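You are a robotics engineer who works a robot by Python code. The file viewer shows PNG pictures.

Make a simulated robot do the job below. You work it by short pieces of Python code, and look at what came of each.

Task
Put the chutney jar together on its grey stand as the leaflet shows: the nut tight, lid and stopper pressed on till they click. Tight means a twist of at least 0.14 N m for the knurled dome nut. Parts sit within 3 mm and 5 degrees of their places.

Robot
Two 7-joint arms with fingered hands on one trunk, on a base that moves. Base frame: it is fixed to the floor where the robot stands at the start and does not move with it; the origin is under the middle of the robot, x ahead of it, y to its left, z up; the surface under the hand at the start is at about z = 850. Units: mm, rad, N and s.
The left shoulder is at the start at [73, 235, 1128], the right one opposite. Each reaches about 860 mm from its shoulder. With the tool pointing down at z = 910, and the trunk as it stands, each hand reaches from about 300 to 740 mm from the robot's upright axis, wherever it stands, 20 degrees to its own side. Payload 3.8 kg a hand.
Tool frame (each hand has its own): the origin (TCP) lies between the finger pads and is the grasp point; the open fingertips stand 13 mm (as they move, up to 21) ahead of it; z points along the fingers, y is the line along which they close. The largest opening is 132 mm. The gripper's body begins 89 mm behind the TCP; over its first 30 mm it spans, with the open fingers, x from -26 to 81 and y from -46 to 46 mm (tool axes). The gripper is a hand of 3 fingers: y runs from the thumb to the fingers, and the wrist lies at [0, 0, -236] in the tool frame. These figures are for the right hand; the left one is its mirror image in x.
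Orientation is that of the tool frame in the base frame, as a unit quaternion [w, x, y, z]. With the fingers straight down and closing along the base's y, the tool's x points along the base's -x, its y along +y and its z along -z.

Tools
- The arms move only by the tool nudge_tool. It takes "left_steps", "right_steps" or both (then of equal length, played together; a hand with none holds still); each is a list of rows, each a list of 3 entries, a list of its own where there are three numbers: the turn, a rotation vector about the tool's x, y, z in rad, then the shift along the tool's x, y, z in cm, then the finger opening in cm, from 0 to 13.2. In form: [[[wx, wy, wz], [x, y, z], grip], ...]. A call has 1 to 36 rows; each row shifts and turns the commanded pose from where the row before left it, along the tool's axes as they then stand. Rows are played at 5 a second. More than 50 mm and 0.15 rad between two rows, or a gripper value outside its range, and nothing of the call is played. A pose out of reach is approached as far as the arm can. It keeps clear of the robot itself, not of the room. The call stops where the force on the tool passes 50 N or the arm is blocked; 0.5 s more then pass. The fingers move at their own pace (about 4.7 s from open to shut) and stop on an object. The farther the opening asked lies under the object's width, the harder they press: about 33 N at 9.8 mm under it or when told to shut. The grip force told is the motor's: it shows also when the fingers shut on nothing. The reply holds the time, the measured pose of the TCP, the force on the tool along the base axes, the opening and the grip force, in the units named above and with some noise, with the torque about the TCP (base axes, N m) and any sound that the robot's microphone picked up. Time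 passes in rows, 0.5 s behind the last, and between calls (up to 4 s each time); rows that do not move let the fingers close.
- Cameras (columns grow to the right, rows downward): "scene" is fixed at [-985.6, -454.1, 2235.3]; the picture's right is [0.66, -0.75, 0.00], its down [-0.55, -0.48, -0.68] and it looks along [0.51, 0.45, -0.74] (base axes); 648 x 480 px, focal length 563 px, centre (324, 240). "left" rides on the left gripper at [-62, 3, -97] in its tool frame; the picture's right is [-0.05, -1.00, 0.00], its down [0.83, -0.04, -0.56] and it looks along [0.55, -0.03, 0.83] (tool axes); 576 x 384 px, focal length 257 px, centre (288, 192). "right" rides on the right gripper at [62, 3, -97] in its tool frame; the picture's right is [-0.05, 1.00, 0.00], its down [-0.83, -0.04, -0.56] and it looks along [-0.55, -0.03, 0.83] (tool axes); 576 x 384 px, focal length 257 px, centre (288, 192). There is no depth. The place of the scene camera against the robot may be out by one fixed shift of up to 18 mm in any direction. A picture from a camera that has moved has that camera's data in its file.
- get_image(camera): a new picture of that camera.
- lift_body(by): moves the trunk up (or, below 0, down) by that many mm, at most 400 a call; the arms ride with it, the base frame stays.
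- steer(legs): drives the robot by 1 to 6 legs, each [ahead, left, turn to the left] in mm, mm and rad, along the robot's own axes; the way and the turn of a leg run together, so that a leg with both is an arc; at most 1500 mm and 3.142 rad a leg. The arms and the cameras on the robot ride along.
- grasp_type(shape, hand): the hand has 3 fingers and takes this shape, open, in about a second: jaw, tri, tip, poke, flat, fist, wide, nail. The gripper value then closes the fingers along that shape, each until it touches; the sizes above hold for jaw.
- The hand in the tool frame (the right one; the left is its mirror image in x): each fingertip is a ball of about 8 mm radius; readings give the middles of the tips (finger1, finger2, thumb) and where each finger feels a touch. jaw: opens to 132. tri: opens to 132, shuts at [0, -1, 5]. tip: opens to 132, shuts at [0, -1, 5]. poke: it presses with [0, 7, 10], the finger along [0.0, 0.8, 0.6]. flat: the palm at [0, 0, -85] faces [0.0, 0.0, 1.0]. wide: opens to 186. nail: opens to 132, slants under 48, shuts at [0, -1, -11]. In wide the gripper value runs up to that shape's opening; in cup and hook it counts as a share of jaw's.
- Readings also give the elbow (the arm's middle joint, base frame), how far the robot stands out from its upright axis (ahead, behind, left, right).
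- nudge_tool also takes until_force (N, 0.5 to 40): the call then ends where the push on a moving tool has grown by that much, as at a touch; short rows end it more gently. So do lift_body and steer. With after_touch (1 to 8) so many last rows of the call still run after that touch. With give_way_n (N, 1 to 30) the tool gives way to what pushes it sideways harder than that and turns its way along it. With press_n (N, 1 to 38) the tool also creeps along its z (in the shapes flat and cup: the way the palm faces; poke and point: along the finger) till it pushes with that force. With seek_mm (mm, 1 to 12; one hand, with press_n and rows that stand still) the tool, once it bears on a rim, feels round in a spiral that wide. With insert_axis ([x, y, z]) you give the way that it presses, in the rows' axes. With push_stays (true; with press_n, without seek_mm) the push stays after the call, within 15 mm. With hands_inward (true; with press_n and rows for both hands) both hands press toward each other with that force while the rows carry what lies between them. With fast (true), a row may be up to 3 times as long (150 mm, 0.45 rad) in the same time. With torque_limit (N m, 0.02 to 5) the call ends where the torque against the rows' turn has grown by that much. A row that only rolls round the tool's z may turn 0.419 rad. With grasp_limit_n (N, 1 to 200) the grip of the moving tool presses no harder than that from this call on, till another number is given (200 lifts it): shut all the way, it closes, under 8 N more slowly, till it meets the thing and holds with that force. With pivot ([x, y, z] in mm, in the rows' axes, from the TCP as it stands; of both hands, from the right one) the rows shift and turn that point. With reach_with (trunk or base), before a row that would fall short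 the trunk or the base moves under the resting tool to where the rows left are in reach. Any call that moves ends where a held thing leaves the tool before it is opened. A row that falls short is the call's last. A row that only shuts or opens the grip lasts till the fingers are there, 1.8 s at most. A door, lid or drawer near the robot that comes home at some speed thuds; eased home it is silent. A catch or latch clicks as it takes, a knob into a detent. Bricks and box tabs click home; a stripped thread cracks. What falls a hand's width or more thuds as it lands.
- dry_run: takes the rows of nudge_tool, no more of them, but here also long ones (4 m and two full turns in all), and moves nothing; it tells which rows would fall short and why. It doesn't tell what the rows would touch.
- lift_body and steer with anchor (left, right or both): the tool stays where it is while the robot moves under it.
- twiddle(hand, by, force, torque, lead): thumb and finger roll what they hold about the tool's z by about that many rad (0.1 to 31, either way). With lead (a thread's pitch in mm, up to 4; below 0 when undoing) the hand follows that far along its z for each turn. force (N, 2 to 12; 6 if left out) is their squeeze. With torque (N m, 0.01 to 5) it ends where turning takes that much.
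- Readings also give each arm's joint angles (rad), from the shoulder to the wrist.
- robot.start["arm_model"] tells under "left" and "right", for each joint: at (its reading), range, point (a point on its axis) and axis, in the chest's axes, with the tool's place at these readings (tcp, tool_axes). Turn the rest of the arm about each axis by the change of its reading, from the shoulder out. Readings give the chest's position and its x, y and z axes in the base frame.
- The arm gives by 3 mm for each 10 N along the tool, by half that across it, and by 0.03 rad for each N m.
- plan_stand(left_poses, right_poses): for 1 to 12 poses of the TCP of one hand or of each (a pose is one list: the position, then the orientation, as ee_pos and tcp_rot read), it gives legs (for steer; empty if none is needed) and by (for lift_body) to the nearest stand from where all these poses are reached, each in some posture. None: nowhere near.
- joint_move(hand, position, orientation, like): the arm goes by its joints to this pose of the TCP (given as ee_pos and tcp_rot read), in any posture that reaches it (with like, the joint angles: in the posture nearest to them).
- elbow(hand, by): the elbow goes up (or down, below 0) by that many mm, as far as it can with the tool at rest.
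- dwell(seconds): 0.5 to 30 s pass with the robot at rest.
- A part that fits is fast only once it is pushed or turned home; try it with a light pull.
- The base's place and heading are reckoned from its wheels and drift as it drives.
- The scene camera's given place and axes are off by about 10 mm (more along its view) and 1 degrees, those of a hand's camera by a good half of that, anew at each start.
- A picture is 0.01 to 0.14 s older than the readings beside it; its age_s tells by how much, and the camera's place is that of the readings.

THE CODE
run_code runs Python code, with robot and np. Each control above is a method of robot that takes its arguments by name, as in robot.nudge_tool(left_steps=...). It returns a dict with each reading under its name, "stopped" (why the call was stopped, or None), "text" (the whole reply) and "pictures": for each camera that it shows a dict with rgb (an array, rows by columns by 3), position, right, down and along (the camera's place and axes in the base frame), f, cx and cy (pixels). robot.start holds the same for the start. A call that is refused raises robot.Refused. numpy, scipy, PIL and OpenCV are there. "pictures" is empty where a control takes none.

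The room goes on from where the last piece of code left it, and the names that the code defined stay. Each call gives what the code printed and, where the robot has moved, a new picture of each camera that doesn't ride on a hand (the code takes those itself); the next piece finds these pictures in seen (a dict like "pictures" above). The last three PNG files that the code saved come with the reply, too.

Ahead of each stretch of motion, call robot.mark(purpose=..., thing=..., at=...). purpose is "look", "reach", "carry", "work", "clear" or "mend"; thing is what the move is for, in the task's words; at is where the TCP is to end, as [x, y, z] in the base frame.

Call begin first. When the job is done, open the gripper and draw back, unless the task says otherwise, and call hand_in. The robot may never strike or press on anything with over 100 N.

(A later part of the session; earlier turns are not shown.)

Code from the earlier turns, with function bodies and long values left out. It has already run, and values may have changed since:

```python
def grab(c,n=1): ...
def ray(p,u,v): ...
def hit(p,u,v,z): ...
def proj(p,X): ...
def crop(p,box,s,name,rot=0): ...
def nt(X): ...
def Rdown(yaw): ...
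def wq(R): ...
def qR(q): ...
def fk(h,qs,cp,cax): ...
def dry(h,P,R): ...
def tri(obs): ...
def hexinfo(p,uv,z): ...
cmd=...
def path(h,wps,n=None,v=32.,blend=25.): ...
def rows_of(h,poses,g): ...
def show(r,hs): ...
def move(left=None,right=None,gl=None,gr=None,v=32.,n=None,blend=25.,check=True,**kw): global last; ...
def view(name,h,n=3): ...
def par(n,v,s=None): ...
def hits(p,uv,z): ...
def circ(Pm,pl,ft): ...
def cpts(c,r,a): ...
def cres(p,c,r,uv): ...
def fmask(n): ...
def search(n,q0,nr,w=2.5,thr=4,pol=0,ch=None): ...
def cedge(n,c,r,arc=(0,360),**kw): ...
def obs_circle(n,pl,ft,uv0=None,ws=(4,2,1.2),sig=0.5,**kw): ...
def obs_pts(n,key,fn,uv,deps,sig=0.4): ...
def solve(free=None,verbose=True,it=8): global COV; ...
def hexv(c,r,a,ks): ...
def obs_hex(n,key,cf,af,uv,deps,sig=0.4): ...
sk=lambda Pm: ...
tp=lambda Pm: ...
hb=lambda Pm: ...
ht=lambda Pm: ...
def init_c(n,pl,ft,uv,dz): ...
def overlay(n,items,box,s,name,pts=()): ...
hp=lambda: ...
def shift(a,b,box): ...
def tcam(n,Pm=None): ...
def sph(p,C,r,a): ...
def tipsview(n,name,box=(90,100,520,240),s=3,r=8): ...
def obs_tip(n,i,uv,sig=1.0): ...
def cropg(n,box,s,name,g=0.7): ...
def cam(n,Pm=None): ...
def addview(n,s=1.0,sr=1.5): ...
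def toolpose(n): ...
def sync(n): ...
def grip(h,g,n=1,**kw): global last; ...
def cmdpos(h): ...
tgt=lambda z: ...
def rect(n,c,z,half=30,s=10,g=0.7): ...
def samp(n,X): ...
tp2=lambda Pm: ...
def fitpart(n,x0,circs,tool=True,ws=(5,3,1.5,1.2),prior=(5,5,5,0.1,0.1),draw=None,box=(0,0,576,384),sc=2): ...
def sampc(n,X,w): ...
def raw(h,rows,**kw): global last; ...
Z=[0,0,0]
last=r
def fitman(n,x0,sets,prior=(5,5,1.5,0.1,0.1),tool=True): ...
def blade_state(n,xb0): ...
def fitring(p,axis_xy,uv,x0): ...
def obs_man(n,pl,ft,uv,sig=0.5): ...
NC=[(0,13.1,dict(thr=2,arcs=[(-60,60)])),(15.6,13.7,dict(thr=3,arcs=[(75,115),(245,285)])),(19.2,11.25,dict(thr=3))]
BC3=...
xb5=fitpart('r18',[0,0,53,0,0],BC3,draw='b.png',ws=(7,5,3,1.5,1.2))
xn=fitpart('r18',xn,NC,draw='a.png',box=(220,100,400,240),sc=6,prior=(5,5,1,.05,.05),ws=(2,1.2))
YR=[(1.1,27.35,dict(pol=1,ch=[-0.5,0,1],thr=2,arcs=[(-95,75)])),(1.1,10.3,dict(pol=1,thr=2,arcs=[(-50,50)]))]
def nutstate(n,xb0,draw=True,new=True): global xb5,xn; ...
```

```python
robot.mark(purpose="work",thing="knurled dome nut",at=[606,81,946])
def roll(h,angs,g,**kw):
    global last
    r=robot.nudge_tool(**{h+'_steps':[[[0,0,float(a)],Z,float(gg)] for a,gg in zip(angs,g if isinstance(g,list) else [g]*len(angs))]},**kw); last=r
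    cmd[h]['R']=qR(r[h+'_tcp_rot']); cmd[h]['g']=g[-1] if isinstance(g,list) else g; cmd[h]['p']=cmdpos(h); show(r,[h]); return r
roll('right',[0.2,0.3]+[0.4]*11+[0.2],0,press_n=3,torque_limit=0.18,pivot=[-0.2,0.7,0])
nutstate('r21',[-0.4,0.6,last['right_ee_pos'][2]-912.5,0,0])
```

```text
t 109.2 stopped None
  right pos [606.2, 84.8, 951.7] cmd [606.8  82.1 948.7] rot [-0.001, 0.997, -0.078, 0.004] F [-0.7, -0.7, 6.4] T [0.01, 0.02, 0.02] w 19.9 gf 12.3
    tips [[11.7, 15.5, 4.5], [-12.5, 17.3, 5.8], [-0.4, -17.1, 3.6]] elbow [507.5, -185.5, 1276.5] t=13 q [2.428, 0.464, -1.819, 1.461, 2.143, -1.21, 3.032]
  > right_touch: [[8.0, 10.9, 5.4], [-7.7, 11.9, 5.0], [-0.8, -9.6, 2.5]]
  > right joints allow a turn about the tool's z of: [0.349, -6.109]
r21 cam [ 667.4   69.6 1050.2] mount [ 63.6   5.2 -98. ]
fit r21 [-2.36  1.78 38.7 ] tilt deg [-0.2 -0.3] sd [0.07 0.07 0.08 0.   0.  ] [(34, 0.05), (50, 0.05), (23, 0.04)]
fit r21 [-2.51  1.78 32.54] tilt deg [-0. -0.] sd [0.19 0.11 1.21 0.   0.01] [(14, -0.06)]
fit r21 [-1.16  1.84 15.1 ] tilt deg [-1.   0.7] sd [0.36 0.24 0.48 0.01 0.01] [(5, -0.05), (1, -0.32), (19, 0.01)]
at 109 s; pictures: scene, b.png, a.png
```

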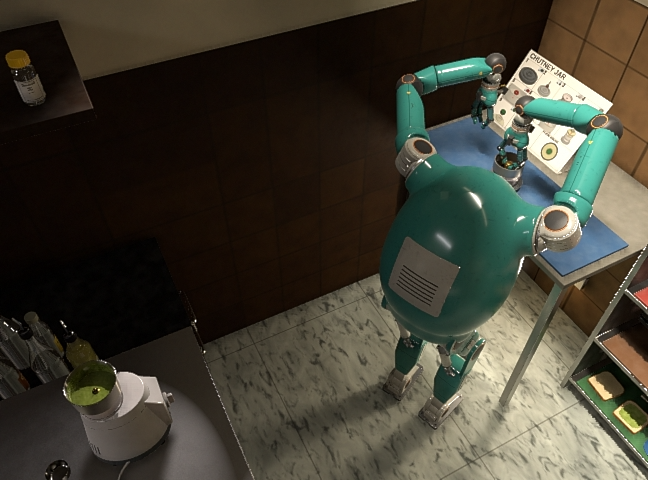

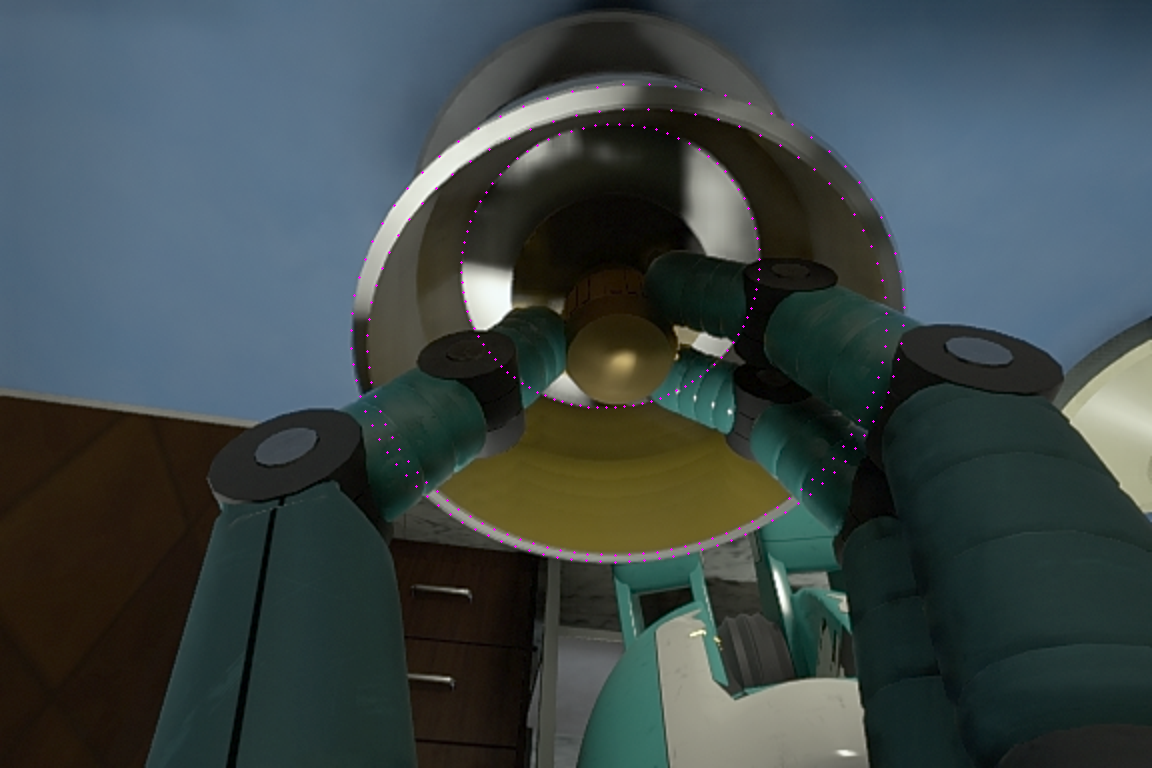

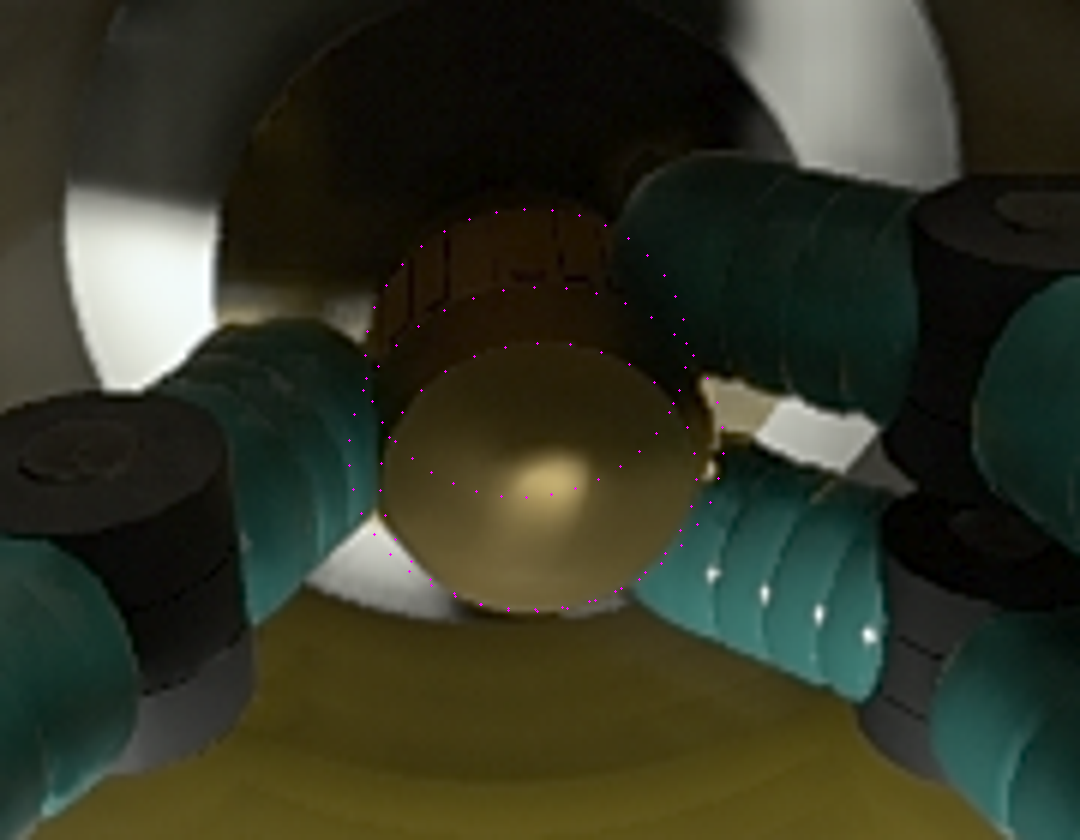

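```python
AX=np.array([605.2,81.1])
def yaw_of(R):
    x=R.apply([1,0,0]); return np.arctan2(-x[1],-x[0])
def rewind(ang,zend,g=3.0,lift=6):
    global last
    h='right'; cmd[h]['R']=Rdown(yaw_of(qR(last['right_tcp_rot']))); cmd[h]['p']=cmdpos(h); y0=yaw_of(cmd[h]['R']); p0=cmd[h]['p'].copy()
    n=int(np.ceil(ang/0.43))+1; w=np.ones(n); w[0]=w[-1]=0.5; a=np.cumsum(w)/w.sum()*ang
    pe=np.r_[AX,zend]-Rdown(y0+ang).apply([0,0.7,0]); poses=[(p0,cmd[h]['R'])]
    for i,ai in enumerate(a):
        f=min(1,(i+1)/2); poses.append((p0+(pe-p0)*f+[0,0,lift*min(f,(n-1-i)/2,1)],Rdown(y0+ai)))
    rows=rows_of(h,poses,g); rows[0]=[Z,Z,g]
    r=robot.nudge_tool(right_steps=rows,fast=True); last=r; cmd[h]['R']=poses[-1][1]; cmd[h]['g']=g; cmd[h]['p']=cmdpos(h); show(r,[h])
rewind(5.4,950.5)
nutstate('r22',[0,0.7,38,0,0])
```

```text
t 113.6 stopped None
  right pos [606.4, 80.6, 950.9] cmd [605.7  80.6 950.3] rot [-0.002, 0.87, -0.493, 0.001] F [-0.3, 0.3, -0.6] T [-0.01, -0.04, 0.01] w 29.6 gf 0.0
    tips [[11.8, 21.6, 5.6], [-12.6, 23.5, 5.1], [0.8, -24.0, 4.2]] elbow [536.3, -214.1, 1180.7] t=-2 q [2.086, 0.473, -1.333, 1.47, 1.731, -1.566, -2.236]
  > right joints allow a turn about the tool's z of: [5.76, -0.698]
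r22 cam [ 635.1   25.6 1049.4] mount [ 61.9   3.2 -98.5]
fit r22 [-0.65  1.23 38.37] tilt deg [-0.4 -0.1] sd [0.05 0.06 0.07 0.   0.  ] [(43, 0.06), (44, -0.07), (34, 0.02)]
fit r22 [-0.69  0.97 32.88] tilt deg [-0.1  0. ] sd [0.13 0.08 0.62 0.01 0.  ] [(32, -0.04)]
fit r22 [-0.1   1.55 14.28] tilt deg [2.7 2.1] sd [0.21 0.18 0.57 0.02 0.03] [(11, -0.05), (8, -0.16), (12, 0.2)]
at 114 s; pictures: scene, b.png, a.png
```

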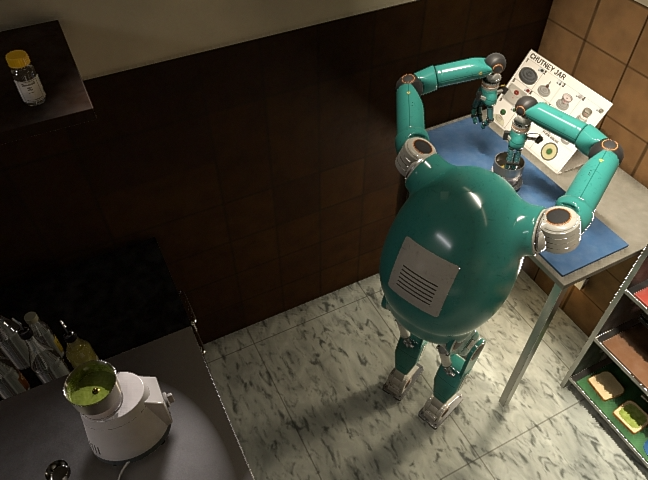

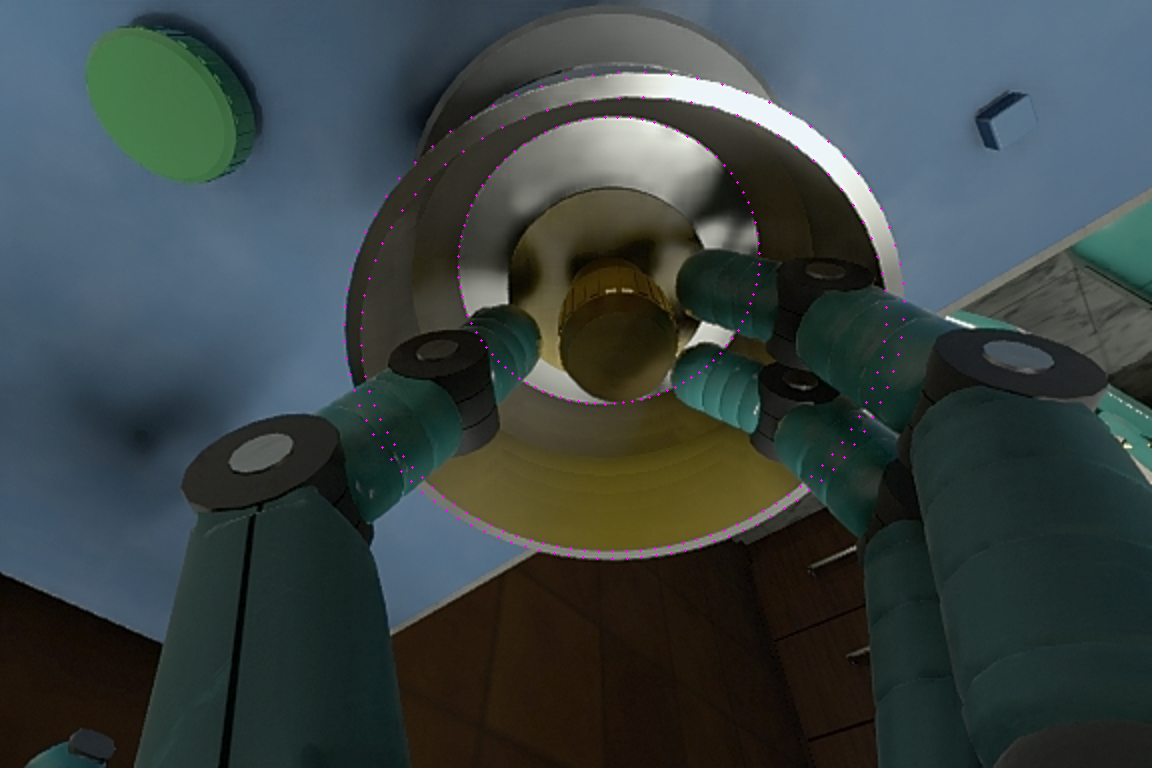

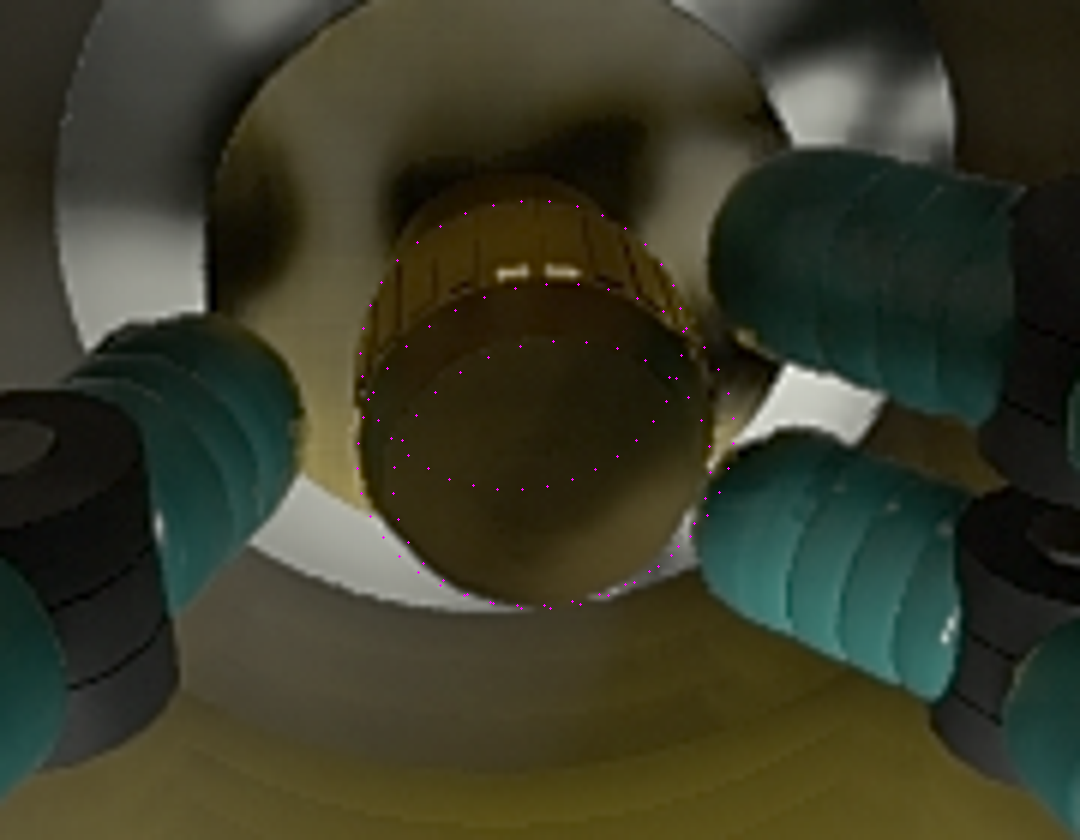

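```python
def nutgap(n):
    global xb5
    view(n,'right'); addview(n)
    xb5=fitpart(n,[-0.4,0.8,last['right_ee_pos'][2]-912.5,0,0],BC3,ws=(6,4,2,1.2),draw='b.png')
    x=fitpart(n,[xb5[0]+0.2,xb5[1],15.7,0,0],NC,draw='a.png',box=(220,100,400,240),sc=6,prior=(0.05,1,3,.005,.005),ws=(4,2,1.2))
    print('GAP',round(xb5[2]-x[2],2)); return xb5[2]-x[2]
def stroke(tl=0.15):
    return roll('right',[0,0.2,0.3]+[0.4]*10+[0.25],0,press_n=2.5,torque_limit=tl,pivot=[-0.3,0.8,0])
r=stroke()
if not r['stopped']:
    rewind(4.85,949.4); nutgap('r23')
```

```text
t 118.2 stopped None
  right pos [604.8, 81.5, 948.2] cmd [604.9  81.2 947.8] rot [-0.001, 0.97, 0.243, 0.0] F [-0.2, 0.6, 2.4] T [0.01, 0.03, 0.02] w 18.1 gf 12.1
    tips [[11.7, 16.7, 3.8], [-12.0, 16.0, 4.7], [0.3, -17.2, 3.8]] elbow [537.5, -208.6, 1201.7] t=2 q [2.15, 0.482, -1.429, 1.47, 1.808, -1.492, 2.513]
  > right_touch: [[6.9, 12.4, 3.9], [-9.6, 11.8, 5.3], [1.5, -9.6, 4.0]]
  > right joints allow a turn about the tool's z of: [0.524, -5.411]
t 122.3 stopped None
  right pos [606.4, 83.3, 950.4] cmd [605.7  81.7 950.4] rot [0.001, 0.893, -0.449, 0.002] F [-0.1, 1.4, -0.7] T [-0.03, 0.01, -0.01] w 28.8 gf 0.2
    tips [[12.5, 21.5, 5.6], [-12.5, 23.7, 5.1], [-0.3, -24.4, 4.6]] elbow [542.2, -207.0, 1155.8] t=5 q [1.998, 0.436, -1.215, 1.456, 1.632, -1.665, -2.327]
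  > right joints allow a turn about the tool's z of: [5.411, -0.524]
r23 cam [ 641.4   31.2 1048.4] mount [ 63.1   3.  -97.7]
fit r23 [-0.61  1.43 37.11] tilt deg [-0.1 -0.3] sd [0.05 0.06 0.07 0.   0.  ] [(42, 0.13), (43, 0.02), (35, 0.04)]
fit r23 [-0.41  2.22 14.74] tilt deg [0.1 0.6] sd [0.05 0.1  0.21 0.   0.01] [(11, 0.19), (3, -0.51), (21, -0.15)]
GAP 22.37
at 122 s; pictures: scene, b.png, a.png
```

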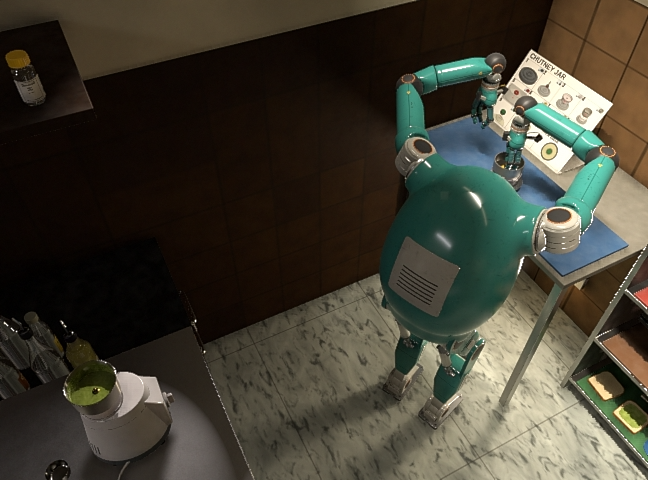

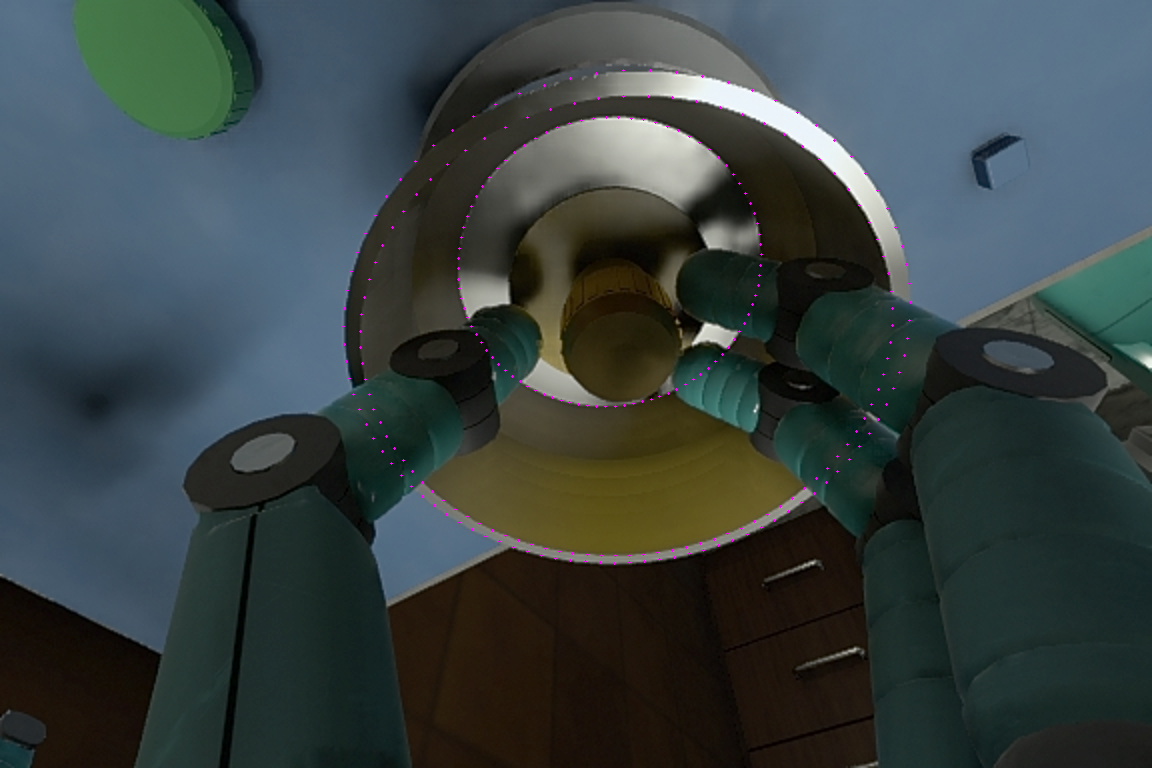

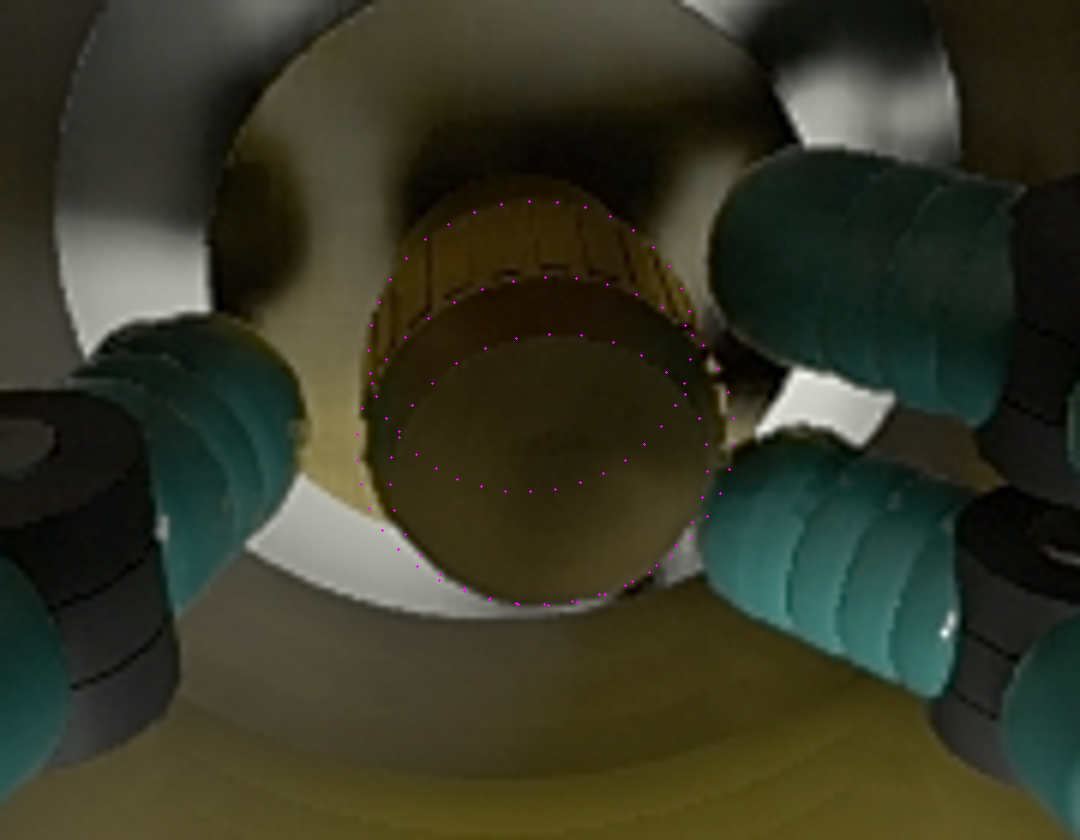

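```python
for n,z in [('r20',40.2),('r22',38.4)]:
    b=fitpart(n,[-0.6,0.8,z,0,0],BC3,ws=(3,2,1.2)); x=fitpart(n,[b[0]+0.2,b[1],15.7,0,0],NC,prior=(0.05,1,3,.005,.005),ws=(4,2,1.2)); print('GAP',n,b[2]-x[2])
zz=948.0; gp=22.4
for k in range(2):
    r=stroke()
    if r['stopped']: break
    rewind(4.75,zz); g2=nutgap('r%d'%(24+k)); zz-=1.2
    if g2>gp-0.3: break
    gp=g2
```

```text
fit r20 [-0.77  0.58 40.25] tilt deg [-0.3 -0.4] sd [0.05 0.06 0.07 0.   0.  ] [(36, 0.06), (47, -0.04), (38, 0.04)]
fit r20 [-0.56  0.83 16.44] tilt deg [0.1 0.9] sd [0.05 0.1  0.21 0.   0.01] [(12, 0.16), (3, 0.16), (25, -0.15)]
GAP r20 23.810415150334606
fit r22 [-0.65  1.23 38.36] tilt deg [-0.4 -0.1] sd [0.05 0.06 0.07 0.   0.  ] [(43, 0.06), (44, -0.07), (34, 0.02)]
fit r22 [-0.44  1.6  14.66] tilt deg [-0. -0.] sd [0.05 0.09 0.17 0.   0.  ] [(11, 0.12), (6, 0.34), (15, -0.04)]
GAP r22 23.706198590197303
t 127.2 stopped None
  right pos [605.2, 83.2, 947.8] cmd [605.2  83.3 947.3] rot [0.001, 0.956, 0.294, 0.0] F [-0.6, -0.7, 0.4] T [0.0, 0.0, 0.03] w 17.6 gf 10.0
    tips [[11.9, 16.6, 4.6], [-11.2, 16.2, 4.9], [0.5, -16.3, 3.5]] elbow [540.9, -205.0, 1138.9] t=7 q [1.948, 0.412, -1.143, 1.456, 1.571, -1.724, 2.433]
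  > right_touch: [[8.7, 11.9, 5.0], [-6.5, 12.0, 5.4], [-0.9, -11.0, 4.3]]
  > right joints allow a turn about the tool's z of: [0.524, -5.411]
t 131.3 stopped None
  right pos [604.0, 82.8, 947.8] cmd [605.9  81.5 947.6] rot [-0.001, 0.893, -0.45, 0.002] F [-0.3, 0.0, -0.2] T [0.0, -0.06, 0.01] w 30.3 gf 0.0
    tips [[11.4, 22.7, 4.7], [-12.2, 22.9, 4.2], [0.2, -23.9, 3.8]] elbow [543.0, -207.7, 1137.3] t=5 q [1.939, 0.414, -1.131, 1.466, 1.559, -1.731, -2.32]
  > right joints allow a turn about the tool's z of: [5.236, -0.698]
r24 cam [ 639.7   30.  1047.5] mount [ 63.9   2.4 -99.5]
fit r24 [-0.3   2.03 35.2 ] tilt deg [-0.4 -0.4] sd [0.05 0.06 0.07 0.   0.  ] [(39, 0.14), (40, -0.06), (34, 0.02)]
fit r24 [-0.08  1.21 13.89] tilt deg [0.1 0.3] sd [0.05 0.1  0.19 0.   0.01] [(11, 0.43), (5, -0.3), (23, 0.06)]
GAP 21.32
t 136.2 stopped None
  right pos [604.4, 82.8, 946.2] cmd [604.2  81.8 945.6] rot [0.002, 0.956, 0.292, 0.001] F [0.1, -1.0, 2.4] T [0.0, -0.01, 0.0] w 17.0 gf 12.4
    tips [[11.9, 16.3, 5.0], [-11.9, 15.3, 4.7], [0.6, -17.4, 4.3]] elbow [540.0, -194.6, 1095.3] t=16 q [1.812, 0.33, -0.941, 1.457, 1.386, -1.899, 2.423]
  > right_touch: [[8.6, 11.9, 4.7], [-8.9, 10.8, 5.1], [1.9, -11.2, 3.9]]
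  > right joints allow a turn about the tool's z of: [0.524, -5.411]
t 140.3 stopped None
  right pos [605.8, 82.6, 946.1] cmd [605.6  82.2 946.9] rot [0.0, 0.893, -0.45, 0.004] F [0.7, 0.3, 0.3] T [-0.01, 0.0, -0.02] w 29.7 gf 0.1
    tips [[12.2, 23.1, 5.1], [-11.3, 22.4, 4.8], [0.2, -23.8, 3.8]] elbow [543.6, -204.5, 1136.8] t=8 q [1.93, 0.407, -1.124, 1.459, 1.546, -1.738, -2.32]
  > right_touch: [[12.5, 49.9, -18.7], -, -]
  > right joints allow a turn about the tool's z of: [5.236, -0.524]
r25 cam [ 641.1   30.6 1045.2] mount [ 63.5   2.2 -98.7]
fit r25 [-1.14  1.74 34.37] tilt deg [-0.2 -0.6] sd [0.05 0.06 0.07 0.   0.  ] [(40, 0.15), (40, -0.08), (35, -0.06)]
fit r25 [-0.9   1.92 14.71] tilt deg [-0.1  0.1] sd [0.07 0.1  0.18 0.   0.  ] [(11, 0.72), (6, -0.02), (21, 0.12)]
GAP 19.66
at 140 s; pictures: scene, b.png, a.png
```

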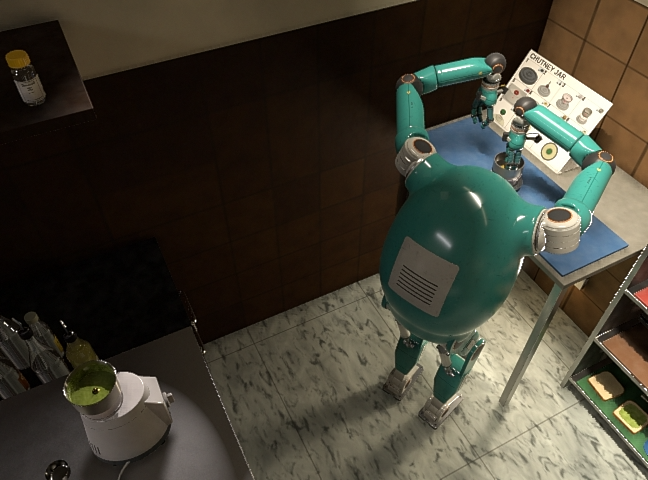

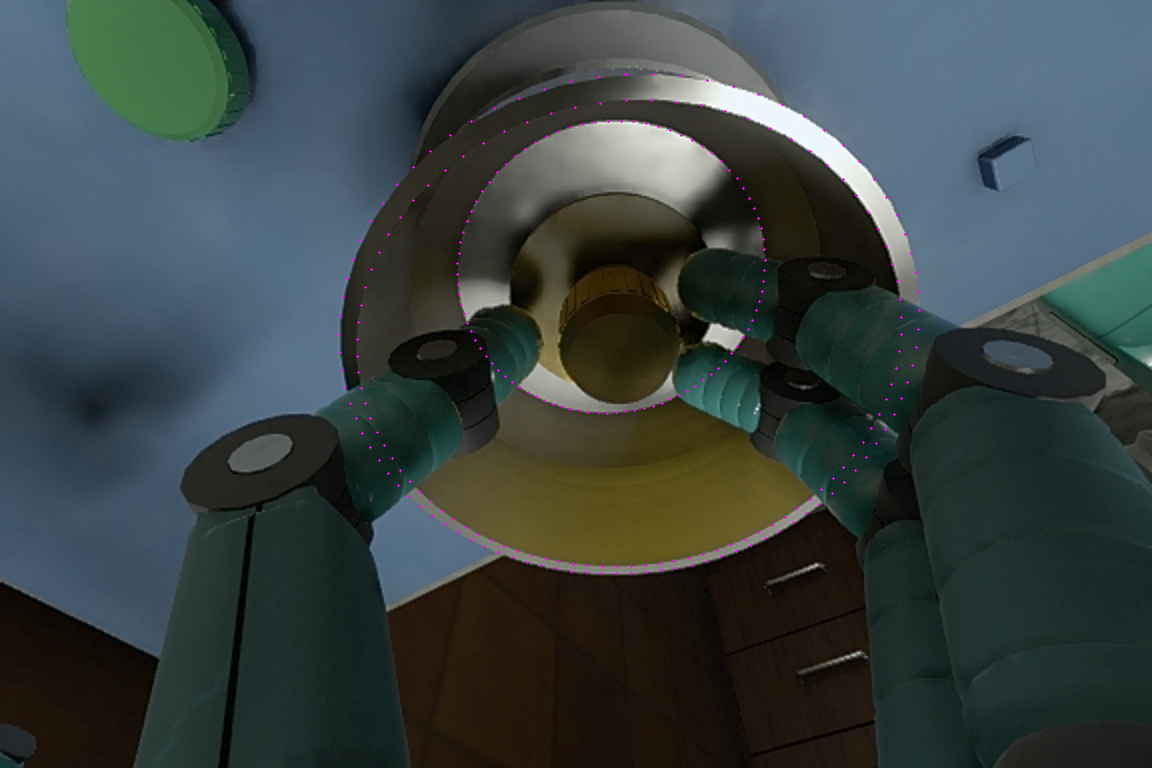

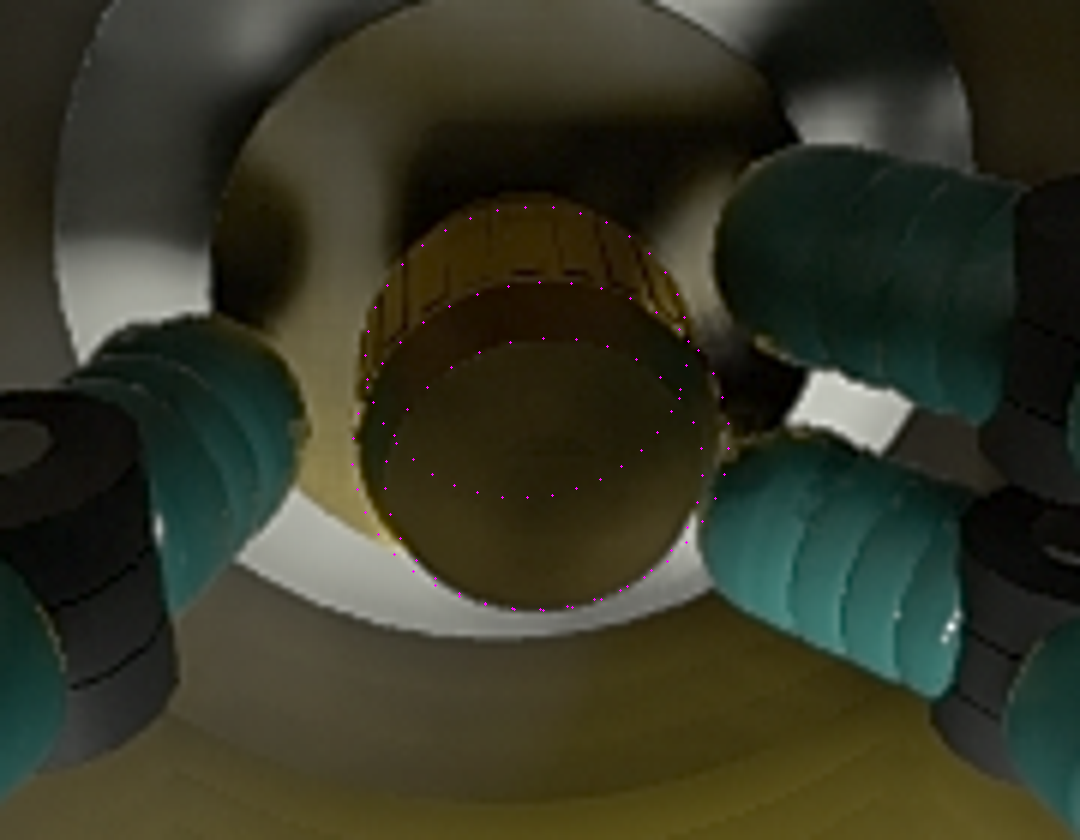

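```python
def stroke(tl=0.15,a=0.3):
    return roll('right',[0,0.2]+[a]*int(4.5/a),0,press_n=2.5,torque_limit=tl,pivot=[-0.5,1.1,0])
r=stroke()
if not r['stopped']:
    AX=np.array([604.9,80.6]); rewind(4.7,946.2,g=2.7)
nutgap('r26')
```

```text
t 145.7 stopped None
  right pos [604.7, 82.8, 944.6] cmd [604.9  83.5 944. ] rot [0.0, 0.949, 0.316, 0.002] F [-1.5, 0.3, 2.2] T [0.0, 0.0, 0.03] w 17.9 gf 11.8
    tips [[12.0, 16.3, 5.2], [-12.1, 16.0, 4.5], [0.6, -17.5, 4.2]] elbow [538.0, -192.2, 1083.6] t=18 q [1.787, 0.314, -0.911, 1.459, 1.351, -1.918, 2.367]
  > right_touch: [[9.2, 11.0, 5.0], [-8.0, 11.5, 4.4], [-0.9, -10.2, 4.1]]
  > right joints allow a turn about the tool's z of: [0.524, -5.236]
t 149.3 stopped None
  right pos [604.8, 81.3, 946.5] cmd [605.1  81.  946.9] rot [0.0, 0.892, -0.452, 0.002] F [-0.3, -0.8, -0.1] T [-0.04, 0.02, 0.03] w 26.8 gf 0.0
    tips [[12.5, 20.4, 4.8], [-11.6, 20.5, 5.3], [-0.3, -21.4, 4.5]] elbow [542.0, -205.3, 1133.3] t=7 q [1.927, 0.414, -1.119, 1.47, 1.548, -1.742, -2.313]
  > right joints allow a turn about the tool's z of: [5.236, -0.698]
r26 cam [ 639.6   28.4 1045.2] mount [ 63.6   3.  -98.5]
fit r26 [-0.92  0.68 34.1 ] tilt deg [-0.1 -0.3] sd [0.05 0.06 0.07 0.   0.  ] [(40, 0.06), (40, -0.07), (35, 0.06)]
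fit r26 [-0.71 -0.13 14.49] tilt deg [0.1 0.6] sd [0.05 0.09 0.21 0.01 0.01] [(14, 0.3), (4, 0.19), (24, -0.07)]
GAP 19.61
at 149 s; pictures: scene, b.png, a.png
```

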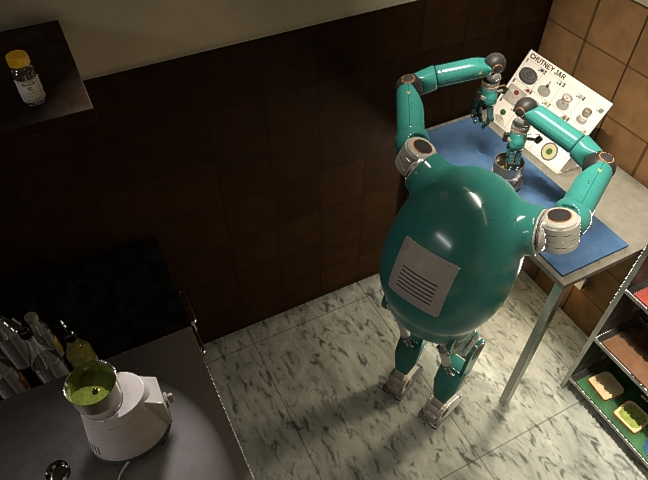

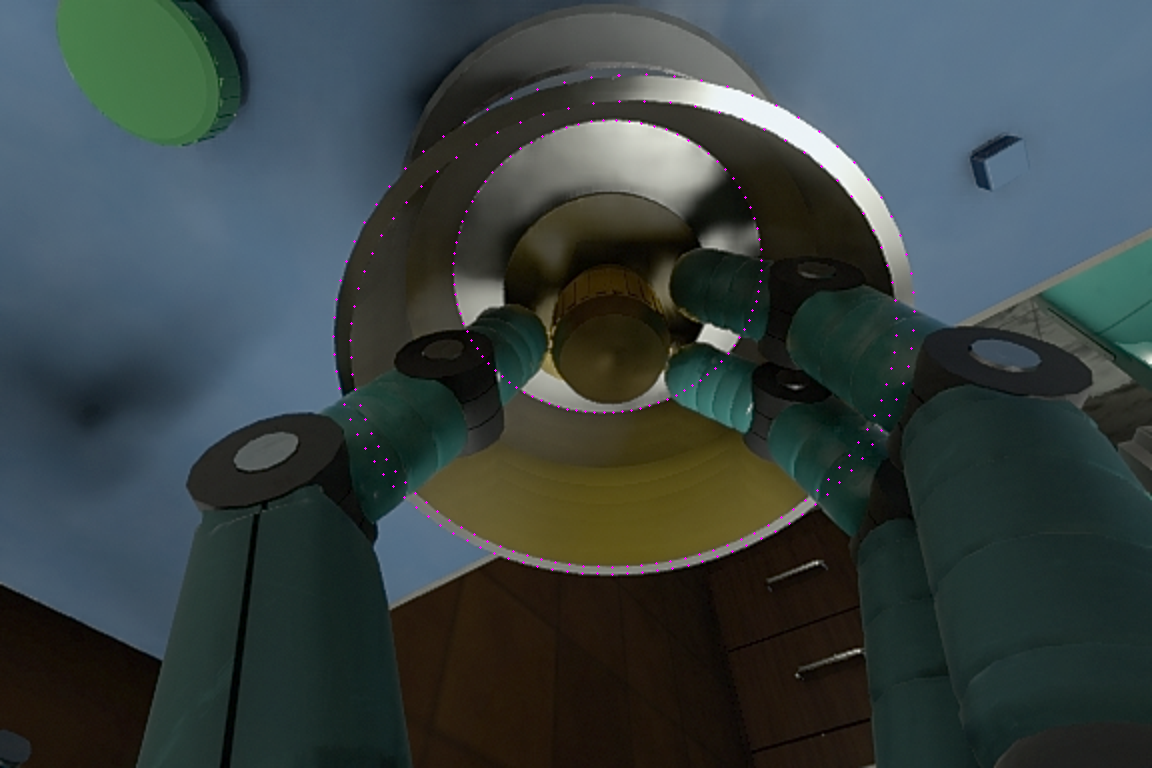

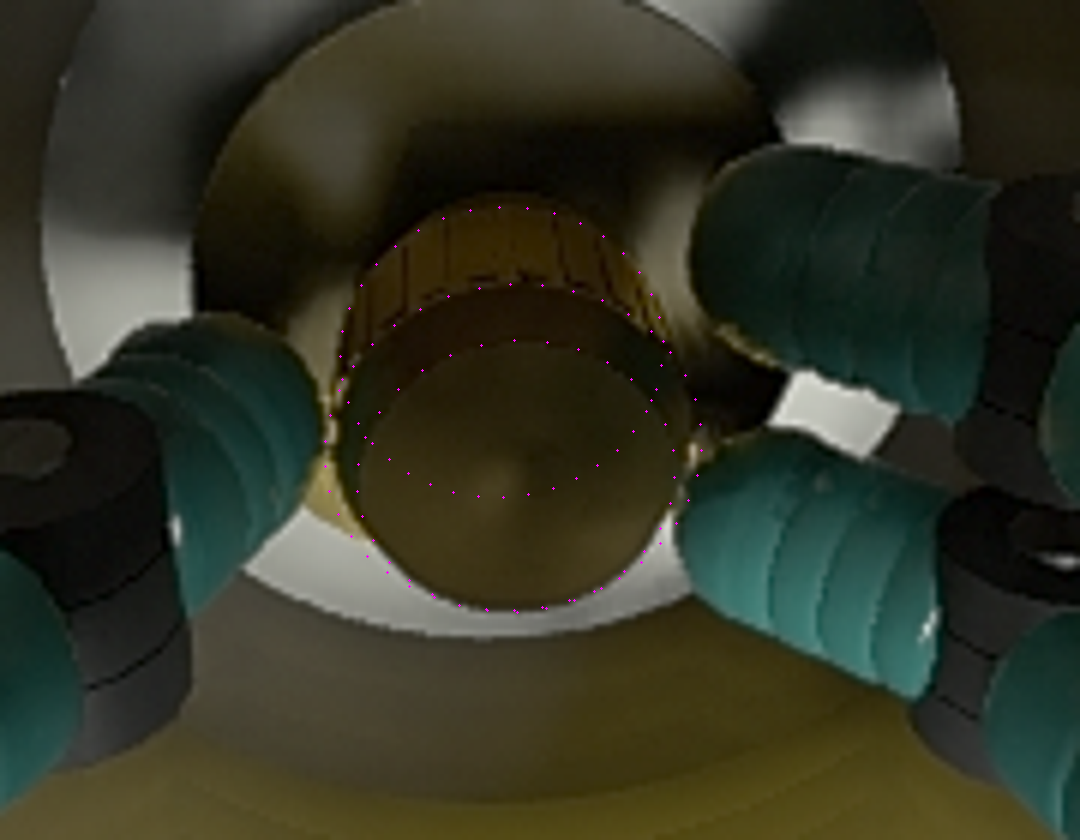

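```python
def stroke(tl=0.15,a=0.3):
    return roll('right',[0,0.2]+[a]*int(4.5/a),0,press_n=2.5,torque_limit=tl,pivot=[-0.6,0.5,0])
r=stroke()
nutgap('r27')
```

```text
t 153.0 stopped stopped in row 10 (right hand): the torque grew by the amount asked; the commanded pose is now the measured one
  right pos [602.1, 80.3, 944.8] cmd [602.8  80.6 944. ] rot [0.0, -0.017, 1.0, 0.0] F [-1.3, 0.4, 0.4] T [0.02, 0.02, 0.01] w 16.6 gf 11.9
    tips [[13.1, 11.0, 4.6], [-11.7, 18.2, 5.6], [-0.4, -16.9, 2.9]] elbow [541.4, -205.7, 1112.7] t=6 q [1.871, 0.386, -1.044, 1.48, 1.484, -1.805, -0.14]
  > right_touch: [[6.0, 8.6, 4.3], [-10.5, 13.3, 5.7], [-1.1, -10.1, 3.6]]
  > right joints allow a turn about the tool's z of: [3.142, -2.793]
  > stopped in row 10 (right hand): the torque grew by the amount asked; the commanded pose is now the measured one
r27 cam [ 541.7   81.8 1043.2] mount [ 60.3   3.6 -98.4]
fit r27 [-3.27  0.46 32.67] tilt deg [ 0.8 -2.9] sd [0.07 0.07 0.09 0.   0.  ] [(9, 0.0), (36, 0.01), (37, -0.0)]
fit r27 [-3.08  1.17 14.19] tilt deg [-0.  -0.8] sd [0.05 0.17 0.4  0.   0.01] [(6, -0.64), (9, 0.08)]
GAP 18.48
at 153 s; pictures: scene, b.png, a.png
```

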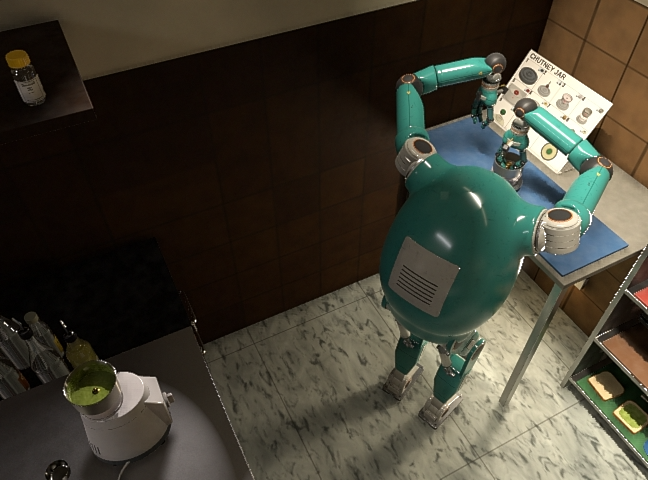

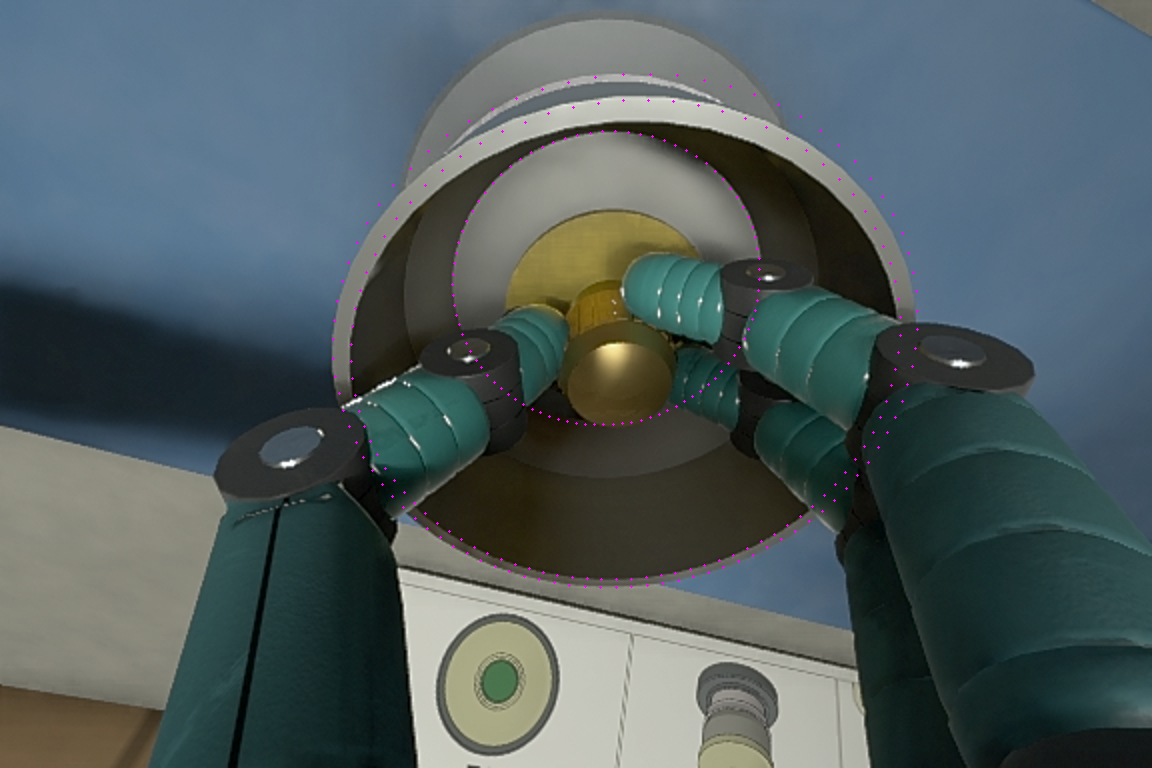

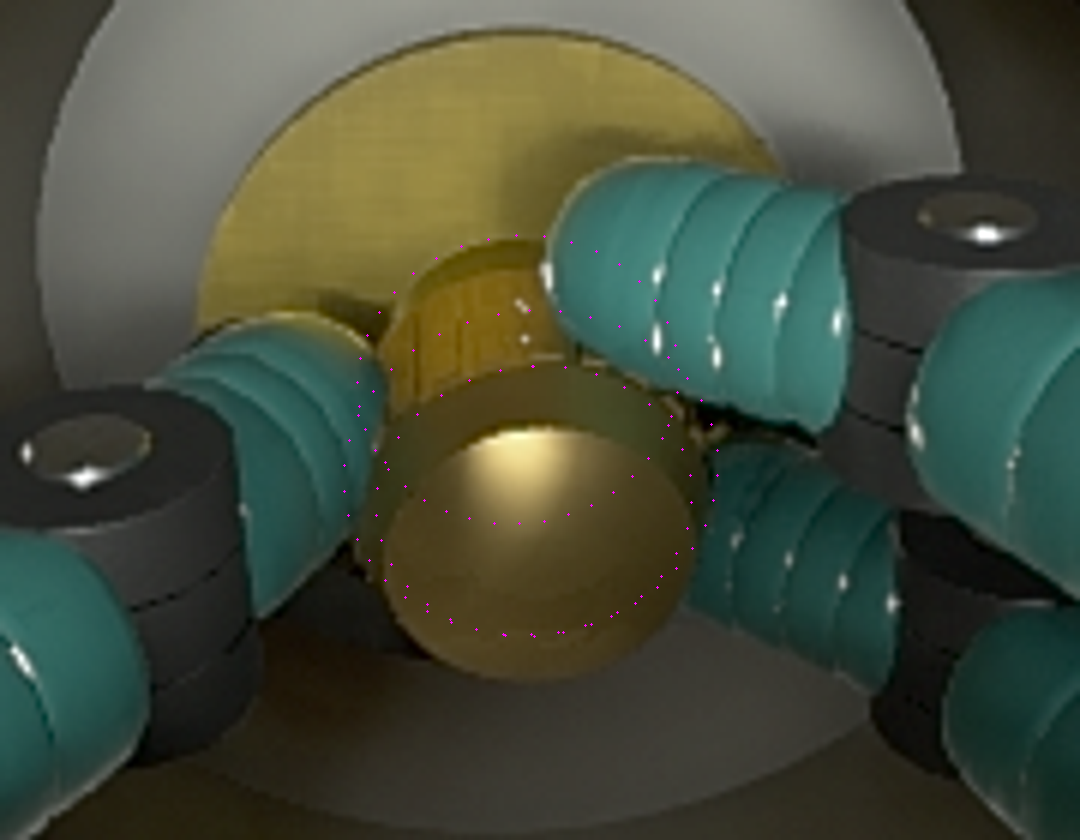

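```python
SR=[(16.3,65,dict(pol=-1,ch=[1,0,-1],thr=2,arcs=[(-70,50)]))]
for n,x0 in [('r20',[-0.5,0.5,88]),('r25',[-1,1.5,82]),('r26',[-1,0,82]),('r27',[-3,0.5,80.5])]:
    x=fitpart(n,x0+[0,0],SR,prior=(5,5,.3,.002,.002)); pt,Rt=toolpose(n); print('  stand',(pt+Rt.apply(x[:3])).round(1))
b=fitpart('r27',[-4.5,0.5,32.5,0,0],BC3,ws=(5,3,2,1.2),draw='b.png')
fitpart('r27',[-4.5,0.5,25,0,0],YR,prior=(3,3,2,.05,.05),ws=(5,3,2,1.2))
x=fitpart('r27',[-5,1,12,0,0.05],NC,draw='a.png',box=(220,100,400,240),sc=6,prior=(3,3,3,.1,.1),ws=(6,4,2,1.2))
```

```text
fit r20 [-0.68  1.85 88.03] tilt deg [-0. -0.] sd [0.07 0.1  0.29 0.   0.  ] [(25, 0.04)]
  stand [605.4  81.  865.3]
fit r25 [-0.46  2.01 82.12] tilt deg [-0. -0.] sd [0.08 0.11 0.31 0.   0.  ] [(21, 0.03)]
  stand [605.9  80.9 865.7]
fit r26 [-0.87 -0.23 82.18] tilt deg [-0. -0.] sd [0.07 0.11 0.35 0.   0.  ] [(24, -0.09)]
  stand [606.1  80.4 865.6]
fit r27 [-2.24  0.08 80.44] tilt deg [0. 0.] sd [0.06 0.09 0.28 0.   0.  ] [(30, 0.04)]
  stand [605.7  81.  865.7]
fit r27 [-3.05  0.45 32.17] tilt deg [ 0.1 -0.1] sd [0.05 0.06 0.06 0.   0.  ] [(37, -0.2), (57, 0.17), (37, 0.03)]
fit r27 [-4.38  0.94 23.97] tilt deg [-0.7 -5.1] sd [0.2  0.1  0.69 0.03 0.04] [(32, 0.05), (6, -0.18)]
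fit r27 [-1.28  1.01  8.26] tilt deg [1.2 6.9] sd [0.52 0.3  0.63 0.02 0.01] [(5, 0.29), (1, 0.04), (22, 0.03)]
at 153 s; pictures: b.png, a.png
```

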